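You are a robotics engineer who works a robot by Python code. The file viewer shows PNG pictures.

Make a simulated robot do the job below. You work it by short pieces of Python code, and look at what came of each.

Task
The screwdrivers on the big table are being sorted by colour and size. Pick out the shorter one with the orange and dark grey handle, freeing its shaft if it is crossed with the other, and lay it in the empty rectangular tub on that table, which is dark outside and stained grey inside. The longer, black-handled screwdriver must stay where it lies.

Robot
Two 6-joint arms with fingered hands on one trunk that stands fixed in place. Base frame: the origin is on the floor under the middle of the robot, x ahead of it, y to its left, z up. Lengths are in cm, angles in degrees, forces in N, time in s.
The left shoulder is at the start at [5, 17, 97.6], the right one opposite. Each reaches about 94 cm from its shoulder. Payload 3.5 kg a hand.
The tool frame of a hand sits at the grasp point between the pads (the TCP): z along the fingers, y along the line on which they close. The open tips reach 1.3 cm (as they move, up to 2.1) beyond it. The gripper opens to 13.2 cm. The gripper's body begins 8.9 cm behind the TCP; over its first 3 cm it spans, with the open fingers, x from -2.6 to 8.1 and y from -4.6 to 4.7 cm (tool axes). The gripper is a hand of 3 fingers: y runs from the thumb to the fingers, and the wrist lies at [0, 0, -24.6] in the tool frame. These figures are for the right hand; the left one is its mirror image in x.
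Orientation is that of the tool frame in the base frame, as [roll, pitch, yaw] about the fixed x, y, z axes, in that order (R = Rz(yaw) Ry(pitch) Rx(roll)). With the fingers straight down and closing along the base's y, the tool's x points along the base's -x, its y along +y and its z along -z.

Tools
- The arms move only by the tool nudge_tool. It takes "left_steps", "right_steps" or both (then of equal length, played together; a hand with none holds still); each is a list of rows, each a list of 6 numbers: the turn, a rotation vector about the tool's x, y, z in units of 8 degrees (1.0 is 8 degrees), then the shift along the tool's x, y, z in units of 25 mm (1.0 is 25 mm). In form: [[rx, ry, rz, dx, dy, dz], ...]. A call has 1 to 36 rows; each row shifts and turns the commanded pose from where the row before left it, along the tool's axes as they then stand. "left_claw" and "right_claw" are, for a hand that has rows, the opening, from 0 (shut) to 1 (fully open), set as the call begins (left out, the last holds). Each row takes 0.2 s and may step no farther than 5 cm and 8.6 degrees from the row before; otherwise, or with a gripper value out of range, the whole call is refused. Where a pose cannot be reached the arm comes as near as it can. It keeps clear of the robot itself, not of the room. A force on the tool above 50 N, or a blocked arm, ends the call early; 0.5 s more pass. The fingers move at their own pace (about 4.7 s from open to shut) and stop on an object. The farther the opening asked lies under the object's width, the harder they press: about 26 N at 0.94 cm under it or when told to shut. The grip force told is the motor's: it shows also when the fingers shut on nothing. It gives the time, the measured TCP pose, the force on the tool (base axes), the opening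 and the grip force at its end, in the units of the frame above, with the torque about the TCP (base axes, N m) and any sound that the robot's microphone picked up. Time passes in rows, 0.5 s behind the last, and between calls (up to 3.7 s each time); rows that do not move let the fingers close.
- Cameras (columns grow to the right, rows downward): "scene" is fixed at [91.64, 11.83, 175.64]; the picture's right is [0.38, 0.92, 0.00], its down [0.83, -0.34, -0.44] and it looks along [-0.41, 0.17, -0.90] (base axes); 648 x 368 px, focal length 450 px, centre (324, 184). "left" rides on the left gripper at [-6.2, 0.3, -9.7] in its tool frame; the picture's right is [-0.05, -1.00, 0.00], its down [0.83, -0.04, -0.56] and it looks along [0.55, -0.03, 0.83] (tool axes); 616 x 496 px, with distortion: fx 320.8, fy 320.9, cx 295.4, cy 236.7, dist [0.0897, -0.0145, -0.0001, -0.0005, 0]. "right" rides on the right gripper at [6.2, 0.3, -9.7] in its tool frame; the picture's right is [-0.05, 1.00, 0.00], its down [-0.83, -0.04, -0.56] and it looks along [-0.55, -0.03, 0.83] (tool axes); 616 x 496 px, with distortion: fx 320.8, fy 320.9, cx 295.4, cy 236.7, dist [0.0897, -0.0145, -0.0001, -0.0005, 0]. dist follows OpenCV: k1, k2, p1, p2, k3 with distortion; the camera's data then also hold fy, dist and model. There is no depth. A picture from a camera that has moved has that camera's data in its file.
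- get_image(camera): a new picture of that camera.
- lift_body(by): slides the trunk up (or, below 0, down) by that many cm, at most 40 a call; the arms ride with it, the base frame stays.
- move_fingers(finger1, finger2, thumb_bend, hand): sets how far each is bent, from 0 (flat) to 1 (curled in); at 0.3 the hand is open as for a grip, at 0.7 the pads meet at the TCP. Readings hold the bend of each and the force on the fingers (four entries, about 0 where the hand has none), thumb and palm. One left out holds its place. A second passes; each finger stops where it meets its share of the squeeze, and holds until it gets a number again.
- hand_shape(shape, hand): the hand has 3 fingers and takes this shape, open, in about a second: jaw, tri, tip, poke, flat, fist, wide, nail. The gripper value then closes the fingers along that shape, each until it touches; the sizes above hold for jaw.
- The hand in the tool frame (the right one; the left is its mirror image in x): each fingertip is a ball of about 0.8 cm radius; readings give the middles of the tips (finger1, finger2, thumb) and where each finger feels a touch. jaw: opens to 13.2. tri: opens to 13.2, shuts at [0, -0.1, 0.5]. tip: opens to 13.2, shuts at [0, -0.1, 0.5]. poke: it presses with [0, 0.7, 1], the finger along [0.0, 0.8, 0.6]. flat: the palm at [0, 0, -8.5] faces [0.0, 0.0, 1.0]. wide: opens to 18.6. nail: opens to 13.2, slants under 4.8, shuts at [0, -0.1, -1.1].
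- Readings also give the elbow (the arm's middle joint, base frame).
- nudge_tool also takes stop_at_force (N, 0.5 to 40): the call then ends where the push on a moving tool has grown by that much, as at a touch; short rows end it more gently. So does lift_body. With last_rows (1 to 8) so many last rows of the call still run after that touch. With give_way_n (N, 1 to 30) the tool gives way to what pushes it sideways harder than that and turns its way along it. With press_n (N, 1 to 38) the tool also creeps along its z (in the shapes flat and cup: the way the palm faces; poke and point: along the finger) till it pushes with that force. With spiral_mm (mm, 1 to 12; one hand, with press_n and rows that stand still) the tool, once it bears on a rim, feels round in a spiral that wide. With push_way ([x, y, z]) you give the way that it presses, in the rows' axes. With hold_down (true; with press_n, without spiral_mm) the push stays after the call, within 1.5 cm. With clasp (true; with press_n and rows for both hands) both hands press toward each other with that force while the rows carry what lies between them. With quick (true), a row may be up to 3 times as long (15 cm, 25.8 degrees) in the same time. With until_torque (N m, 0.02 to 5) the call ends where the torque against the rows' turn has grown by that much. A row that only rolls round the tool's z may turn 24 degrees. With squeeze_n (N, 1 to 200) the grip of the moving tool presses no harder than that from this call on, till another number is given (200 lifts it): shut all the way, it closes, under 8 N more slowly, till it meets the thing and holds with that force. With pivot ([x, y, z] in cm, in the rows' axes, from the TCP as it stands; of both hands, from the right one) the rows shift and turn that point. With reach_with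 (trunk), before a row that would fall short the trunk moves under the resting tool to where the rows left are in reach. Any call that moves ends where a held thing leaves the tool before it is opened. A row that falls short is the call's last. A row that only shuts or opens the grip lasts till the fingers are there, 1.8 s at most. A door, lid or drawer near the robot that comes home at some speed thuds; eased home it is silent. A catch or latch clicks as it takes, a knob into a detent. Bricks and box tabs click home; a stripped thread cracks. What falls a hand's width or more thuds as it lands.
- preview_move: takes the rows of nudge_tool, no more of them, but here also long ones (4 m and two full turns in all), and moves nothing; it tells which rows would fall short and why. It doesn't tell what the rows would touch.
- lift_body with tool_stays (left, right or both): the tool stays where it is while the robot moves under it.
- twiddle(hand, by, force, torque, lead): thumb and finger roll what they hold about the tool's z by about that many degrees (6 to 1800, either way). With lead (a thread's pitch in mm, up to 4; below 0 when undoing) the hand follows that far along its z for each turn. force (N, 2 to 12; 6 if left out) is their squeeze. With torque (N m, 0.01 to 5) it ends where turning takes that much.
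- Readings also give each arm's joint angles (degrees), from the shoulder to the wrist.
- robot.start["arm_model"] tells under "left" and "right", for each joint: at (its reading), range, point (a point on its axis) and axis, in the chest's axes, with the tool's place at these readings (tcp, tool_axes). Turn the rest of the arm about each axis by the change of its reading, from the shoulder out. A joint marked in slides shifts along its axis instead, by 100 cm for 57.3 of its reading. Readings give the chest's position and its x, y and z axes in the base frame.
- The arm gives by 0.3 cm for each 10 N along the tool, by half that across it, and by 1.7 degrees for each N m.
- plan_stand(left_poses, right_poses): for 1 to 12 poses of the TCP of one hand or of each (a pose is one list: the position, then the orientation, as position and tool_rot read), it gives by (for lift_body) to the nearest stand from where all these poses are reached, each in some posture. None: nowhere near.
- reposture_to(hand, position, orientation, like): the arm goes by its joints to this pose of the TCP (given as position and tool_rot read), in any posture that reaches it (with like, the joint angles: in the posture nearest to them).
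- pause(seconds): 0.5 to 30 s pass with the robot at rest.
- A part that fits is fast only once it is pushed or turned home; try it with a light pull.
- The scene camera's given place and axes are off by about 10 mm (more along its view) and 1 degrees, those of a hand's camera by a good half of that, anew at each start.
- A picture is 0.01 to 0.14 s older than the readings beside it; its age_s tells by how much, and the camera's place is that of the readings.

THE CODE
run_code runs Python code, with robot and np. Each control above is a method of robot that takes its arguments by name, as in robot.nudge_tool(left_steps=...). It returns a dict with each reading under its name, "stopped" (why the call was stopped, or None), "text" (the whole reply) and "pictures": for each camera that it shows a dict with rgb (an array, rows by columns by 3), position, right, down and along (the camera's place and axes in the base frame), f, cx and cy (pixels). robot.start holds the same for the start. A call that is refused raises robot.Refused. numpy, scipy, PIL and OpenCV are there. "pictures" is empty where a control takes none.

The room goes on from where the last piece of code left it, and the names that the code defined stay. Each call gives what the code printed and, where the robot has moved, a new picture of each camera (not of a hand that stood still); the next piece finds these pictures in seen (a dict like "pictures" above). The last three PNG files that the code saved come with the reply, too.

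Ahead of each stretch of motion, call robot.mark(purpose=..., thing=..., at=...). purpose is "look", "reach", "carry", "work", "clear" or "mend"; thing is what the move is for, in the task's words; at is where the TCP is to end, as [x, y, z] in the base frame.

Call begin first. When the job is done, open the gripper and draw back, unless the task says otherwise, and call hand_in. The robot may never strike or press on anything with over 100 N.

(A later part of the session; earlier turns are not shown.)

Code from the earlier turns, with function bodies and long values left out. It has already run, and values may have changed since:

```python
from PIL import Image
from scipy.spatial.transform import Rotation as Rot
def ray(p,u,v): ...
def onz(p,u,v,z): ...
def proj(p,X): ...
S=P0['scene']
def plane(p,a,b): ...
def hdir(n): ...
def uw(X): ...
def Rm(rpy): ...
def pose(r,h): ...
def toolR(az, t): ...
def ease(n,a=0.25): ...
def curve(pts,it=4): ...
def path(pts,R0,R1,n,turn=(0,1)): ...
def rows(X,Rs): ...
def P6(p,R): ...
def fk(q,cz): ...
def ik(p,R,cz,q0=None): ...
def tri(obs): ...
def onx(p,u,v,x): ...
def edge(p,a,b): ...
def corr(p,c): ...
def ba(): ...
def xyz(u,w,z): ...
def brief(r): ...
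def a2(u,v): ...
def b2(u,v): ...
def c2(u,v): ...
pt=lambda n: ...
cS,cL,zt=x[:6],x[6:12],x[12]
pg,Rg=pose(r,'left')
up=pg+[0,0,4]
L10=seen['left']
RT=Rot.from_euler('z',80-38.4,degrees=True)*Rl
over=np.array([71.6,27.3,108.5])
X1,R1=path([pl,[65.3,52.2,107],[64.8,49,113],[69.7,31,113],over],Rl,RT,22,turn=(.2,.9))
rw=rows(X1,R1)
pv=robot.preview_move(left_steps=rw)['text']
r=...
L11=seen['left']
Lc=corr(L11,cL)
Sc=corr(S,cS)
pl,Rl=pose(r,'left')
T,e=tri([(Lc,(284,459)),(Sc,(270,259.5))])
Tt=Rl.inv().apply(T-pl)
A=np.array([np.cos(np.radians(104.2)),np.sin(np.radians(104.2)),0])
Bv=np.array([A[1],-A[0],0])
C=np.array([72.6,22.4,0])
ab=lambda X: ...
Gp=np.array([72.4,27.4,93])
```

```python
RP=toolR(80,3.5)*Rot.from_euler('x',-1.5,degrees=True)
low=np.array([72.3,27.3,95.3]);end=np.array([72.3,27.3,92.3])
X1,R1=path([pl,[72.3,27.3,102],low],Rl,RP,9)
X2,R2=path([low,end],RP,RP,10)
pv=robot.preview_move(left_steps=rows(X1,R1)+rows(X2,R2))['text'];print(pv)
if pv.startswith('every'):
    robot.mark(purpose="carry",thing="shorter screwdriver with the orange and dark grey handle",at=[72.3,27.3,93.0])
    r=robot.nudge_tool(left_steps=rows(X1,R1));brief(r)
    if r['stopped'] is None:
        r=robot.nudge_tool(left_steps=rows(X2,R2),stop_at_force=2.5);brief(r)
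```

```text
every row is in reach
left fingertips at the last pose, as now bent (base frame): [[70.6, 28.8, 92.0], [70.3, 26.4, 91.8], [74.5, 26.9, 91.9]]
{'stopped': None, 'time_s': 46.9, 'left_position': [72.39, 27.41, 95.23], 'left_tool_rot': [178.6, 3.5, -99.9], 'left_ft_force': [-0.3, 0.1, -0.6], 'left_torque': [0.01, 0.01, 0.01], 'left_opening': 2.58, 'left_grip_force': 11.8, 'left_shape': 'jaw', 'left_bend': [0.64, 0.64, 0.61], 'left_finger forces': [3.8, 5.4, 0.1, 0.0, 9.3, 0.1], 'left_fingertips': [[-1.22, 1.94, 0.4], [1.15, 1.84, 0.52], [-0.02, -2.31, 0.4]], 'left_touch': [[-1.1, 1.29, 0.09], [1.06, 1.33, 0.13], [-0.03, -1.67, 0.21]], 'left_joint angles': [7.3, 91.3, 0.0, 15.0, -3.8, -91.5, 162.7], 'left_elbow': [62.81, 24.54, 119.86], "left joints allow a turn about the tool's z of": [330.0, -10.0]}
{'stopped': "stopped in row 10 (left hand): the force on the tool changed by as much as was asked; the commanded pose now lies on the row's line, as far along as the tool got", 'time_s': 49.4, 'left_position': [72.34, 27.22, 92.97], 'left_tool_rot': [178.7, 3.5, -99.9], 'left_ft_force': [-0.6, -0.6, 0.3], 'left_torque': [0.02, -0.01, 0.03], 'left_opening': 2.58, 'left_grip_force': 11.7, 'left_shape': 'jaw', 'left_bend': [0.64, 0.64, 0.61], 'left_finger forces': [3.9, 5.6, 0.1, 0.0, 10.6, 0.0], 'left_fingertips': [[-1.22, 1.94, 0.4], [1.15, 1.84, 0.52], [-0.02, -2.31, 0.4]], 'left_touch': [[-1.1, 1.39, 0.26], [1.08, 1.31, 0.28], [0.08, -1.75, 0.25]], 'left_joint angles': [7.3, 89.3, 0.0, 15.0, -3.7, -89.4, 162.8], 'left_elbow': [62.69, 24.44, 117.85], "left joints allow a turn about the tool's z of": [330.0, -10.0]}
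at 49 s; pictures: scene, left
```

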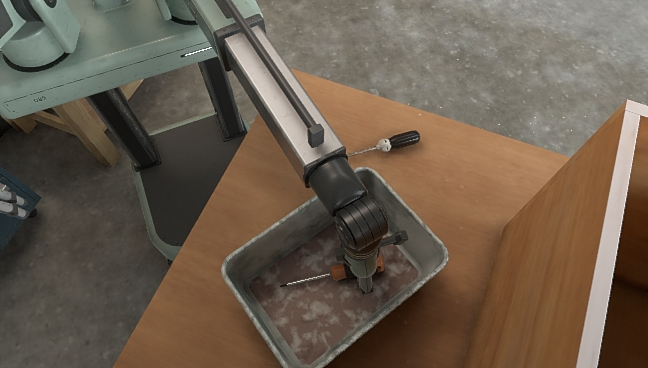

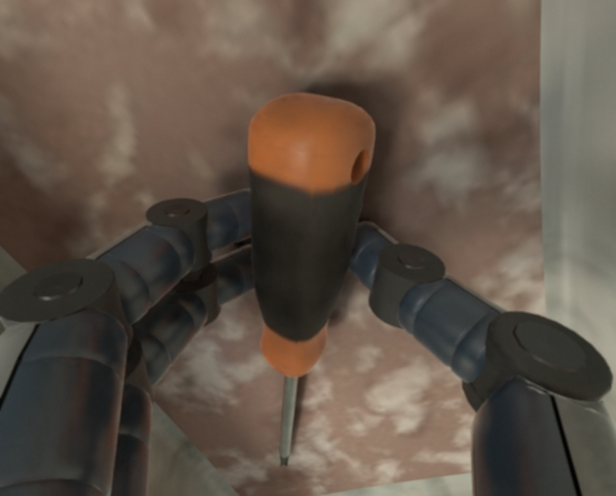

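```python
pl,Rl=pose(r,'left')
back=np.array([56,25.5,115])
X1,R1=path([pl,pl+[-.3,0,12],[69.5,27,114],back],Rl,Rl,14)
rw=[[0]*6]*5+rows(X1,R1)
for p in X1: print(ab(p))
pv=robot.preview_move(left_steps=rw)['text'];print(pv)
if pv.startswith('every'):
    robot.mark(purpose="clear",thing="shorter screwdriver with the orange and dark grey handle",at=back.tolist())
    r=robot.nudge_tool(left_steps=rw,left_claw=0.42);print(r['text'])
```

```text
[ 4.74  0.93 92.97]
[ 4.74  0.91 93.62]
[ 4.75  0.87 95.44]
[ 4.77  0.81 98.08]
[  4.79   0.7  101.  ]
[  4.84   0.45 103.92]
[  4.91   0.01 106.81]
[  5.02  -0.67 109.66]
[  5.24  -2.14 112.14]
[  5.59  -4.59 113.67]
[  5.98  -7.39 114.38]
[  6.38 -10.28 114.62]
[  6.74 -12.89 114.82]
[  6.99 -14.69 114.95]
[  7.08 -15.33 115.  ]
every row is in reach
left fingertips at the last pose, as now bent (base frame): [[54.4, 27.2, 114.7], [54.1, 24.8, 114.5], [58.3, 25.3, 114.5]]
time_s: 54.5
left_position: [55.98, 25.66, 115.11]
left_tool_rot: [178.8, 3.5, -99.8]
left_ft_force: [-0.6, -0.3, -0.4]
left_torque: [-0.01, -0.06, 0.03]
left_opening: 5.58
left_grip_force: 0.0
left_shape: jaw
left_bend: [0.53, 0.54, 0.53]
left_finger forces: [0.1, 0.1, 0.1, 0.0, 0.0, 0.1]
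left_fingertips: [[-1.24, 3.55, 0.49], [1.19, 3.53, 0.45], [0.02, -3.62, 0.39]]
left_joint angles: [7.8, 112.4, 0.0, 8.0, -4.0, -112.5, 160.8]
left_elbow: [47.64, 22.76, 135.85]
right_position: [44.44, -31.0, 108.2]
right_tool_rot: [180.0, 0.0, 180.0]
right_ft_force: [0.3, 0.2, 0.5]
right_torque: [0.0, 0.05, -0.02]
right_opening: 13.21
right_grip_force: 0.1
right_shape: jaw
right_bend: [0.3, 0.3, 0.3]
right_finger forces: [0.0, 0.1, 0.1, 0.1, 0.0, 0.0]
right_fingertips: [[1.13, 7.36, 0.44], [-1.18, 7.43, 0.49], [-0.01, -7.56, 0.37]]
right_joint angles: [19.4, 109.0, 0.0, 1.3, 0.0, -109.0, -109.4]
right_elbow: [35.45, -27.76, 129.63]
left joints allow a turn about the tool's z of: [330.0, -10.0]
trunk travel left (down, up): [-66.9, 4.1]
chest position: [-0.02, 0.03, 118.36]
chest axes: [[1.0, 0.0, 0.0], [0.0, 1.0, 0.0001], [0.0, -0.0001, 1.0]]
at 54 s; pictures: scene, left
```

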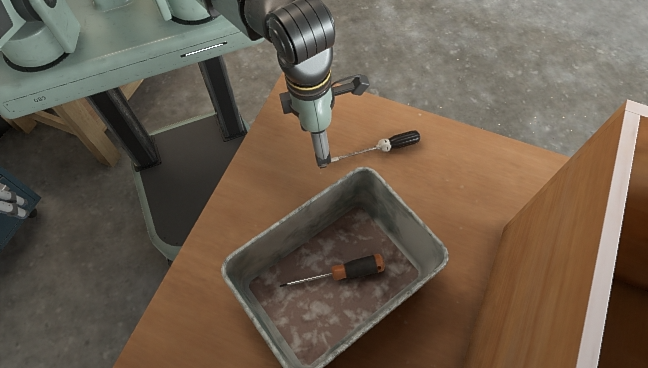

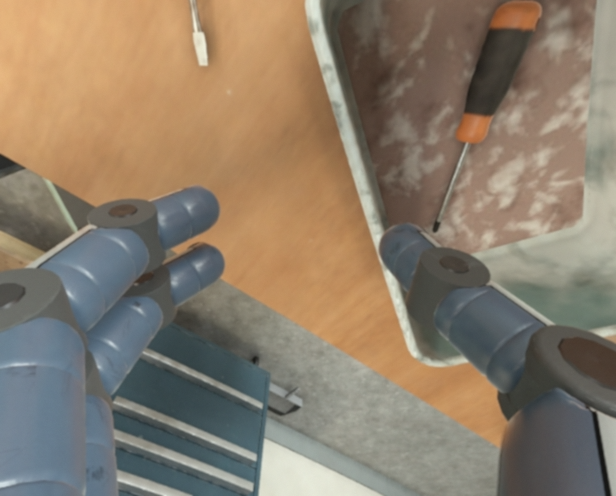

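```python
E=robot.get_image(camera='scene')['pictures']['scene']['rgb']
dif=np.clip(np.abs(E.astype(int)-S['rgb'].astype(int))*3,0,255).astype(np.uint8)
Image.fromarray(np.vstack([E,dif])).resize((1296,1472),Image.LANCZOS).save('a.png')
```

```text
at 54 s; pictures: a.png
```

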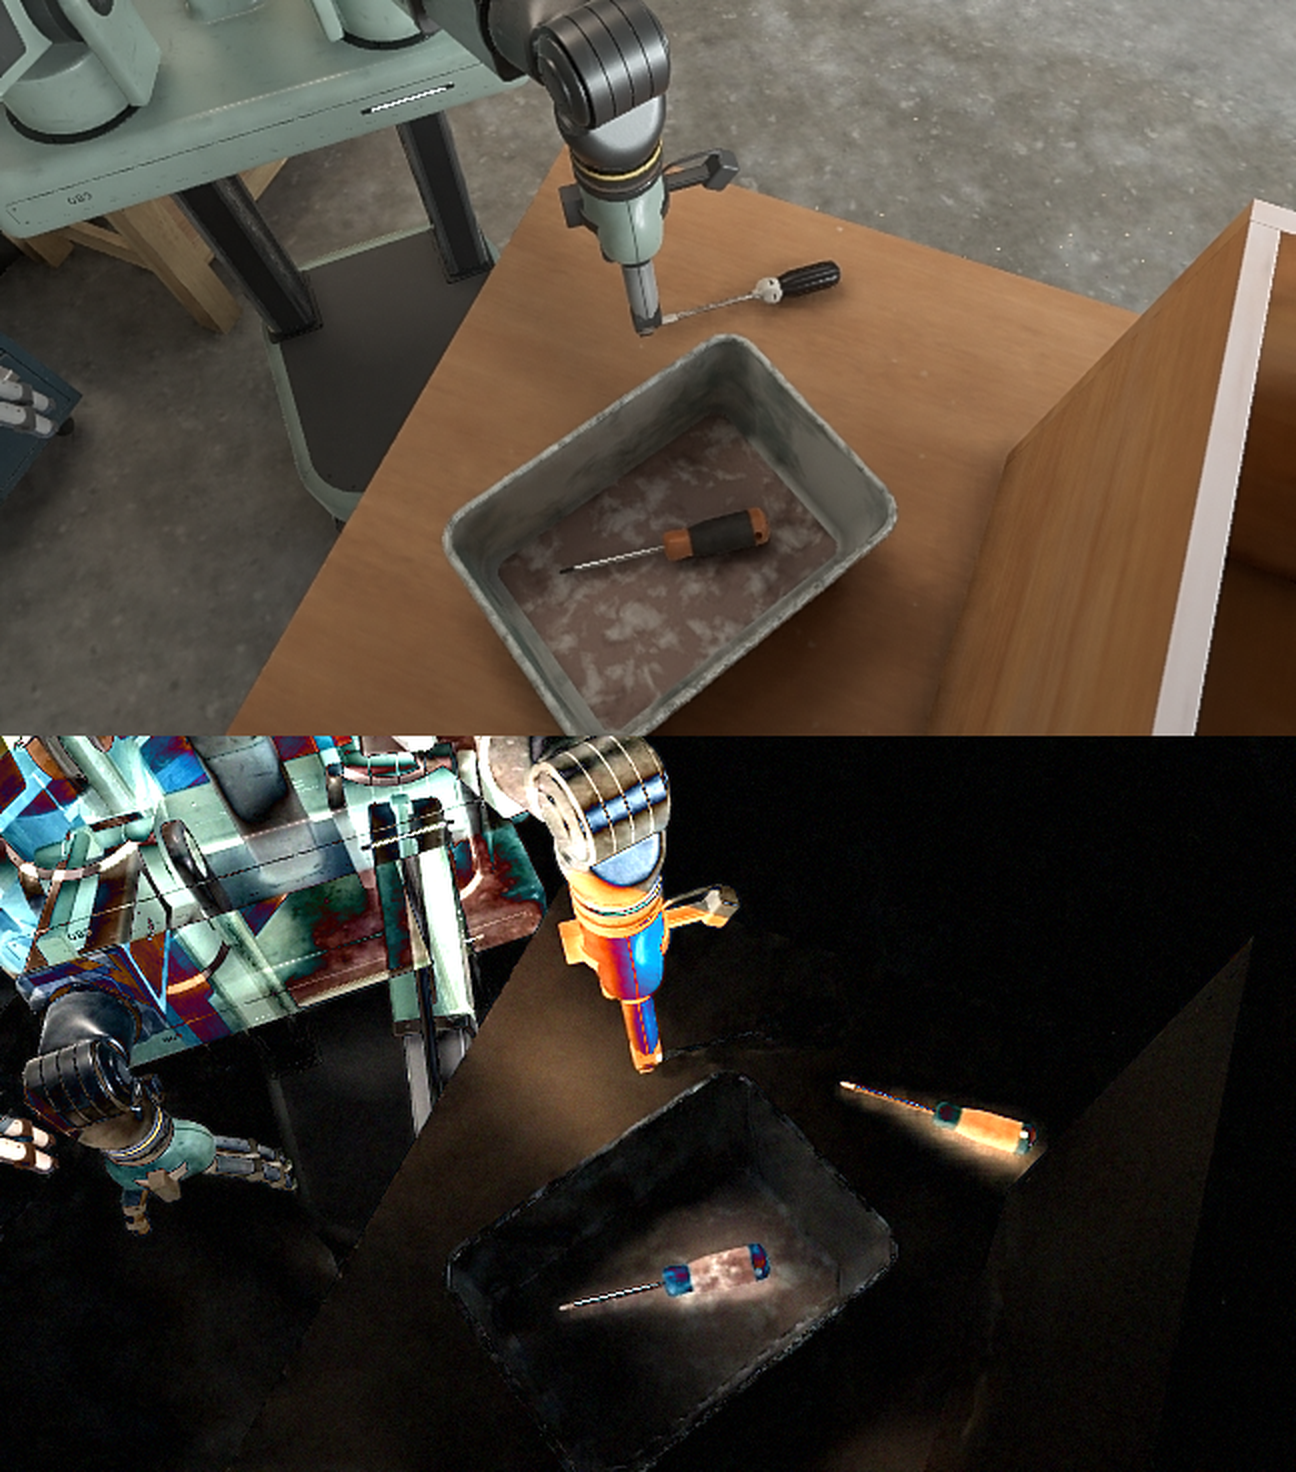

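Request:
hand_in()

```text
Handed in.
```

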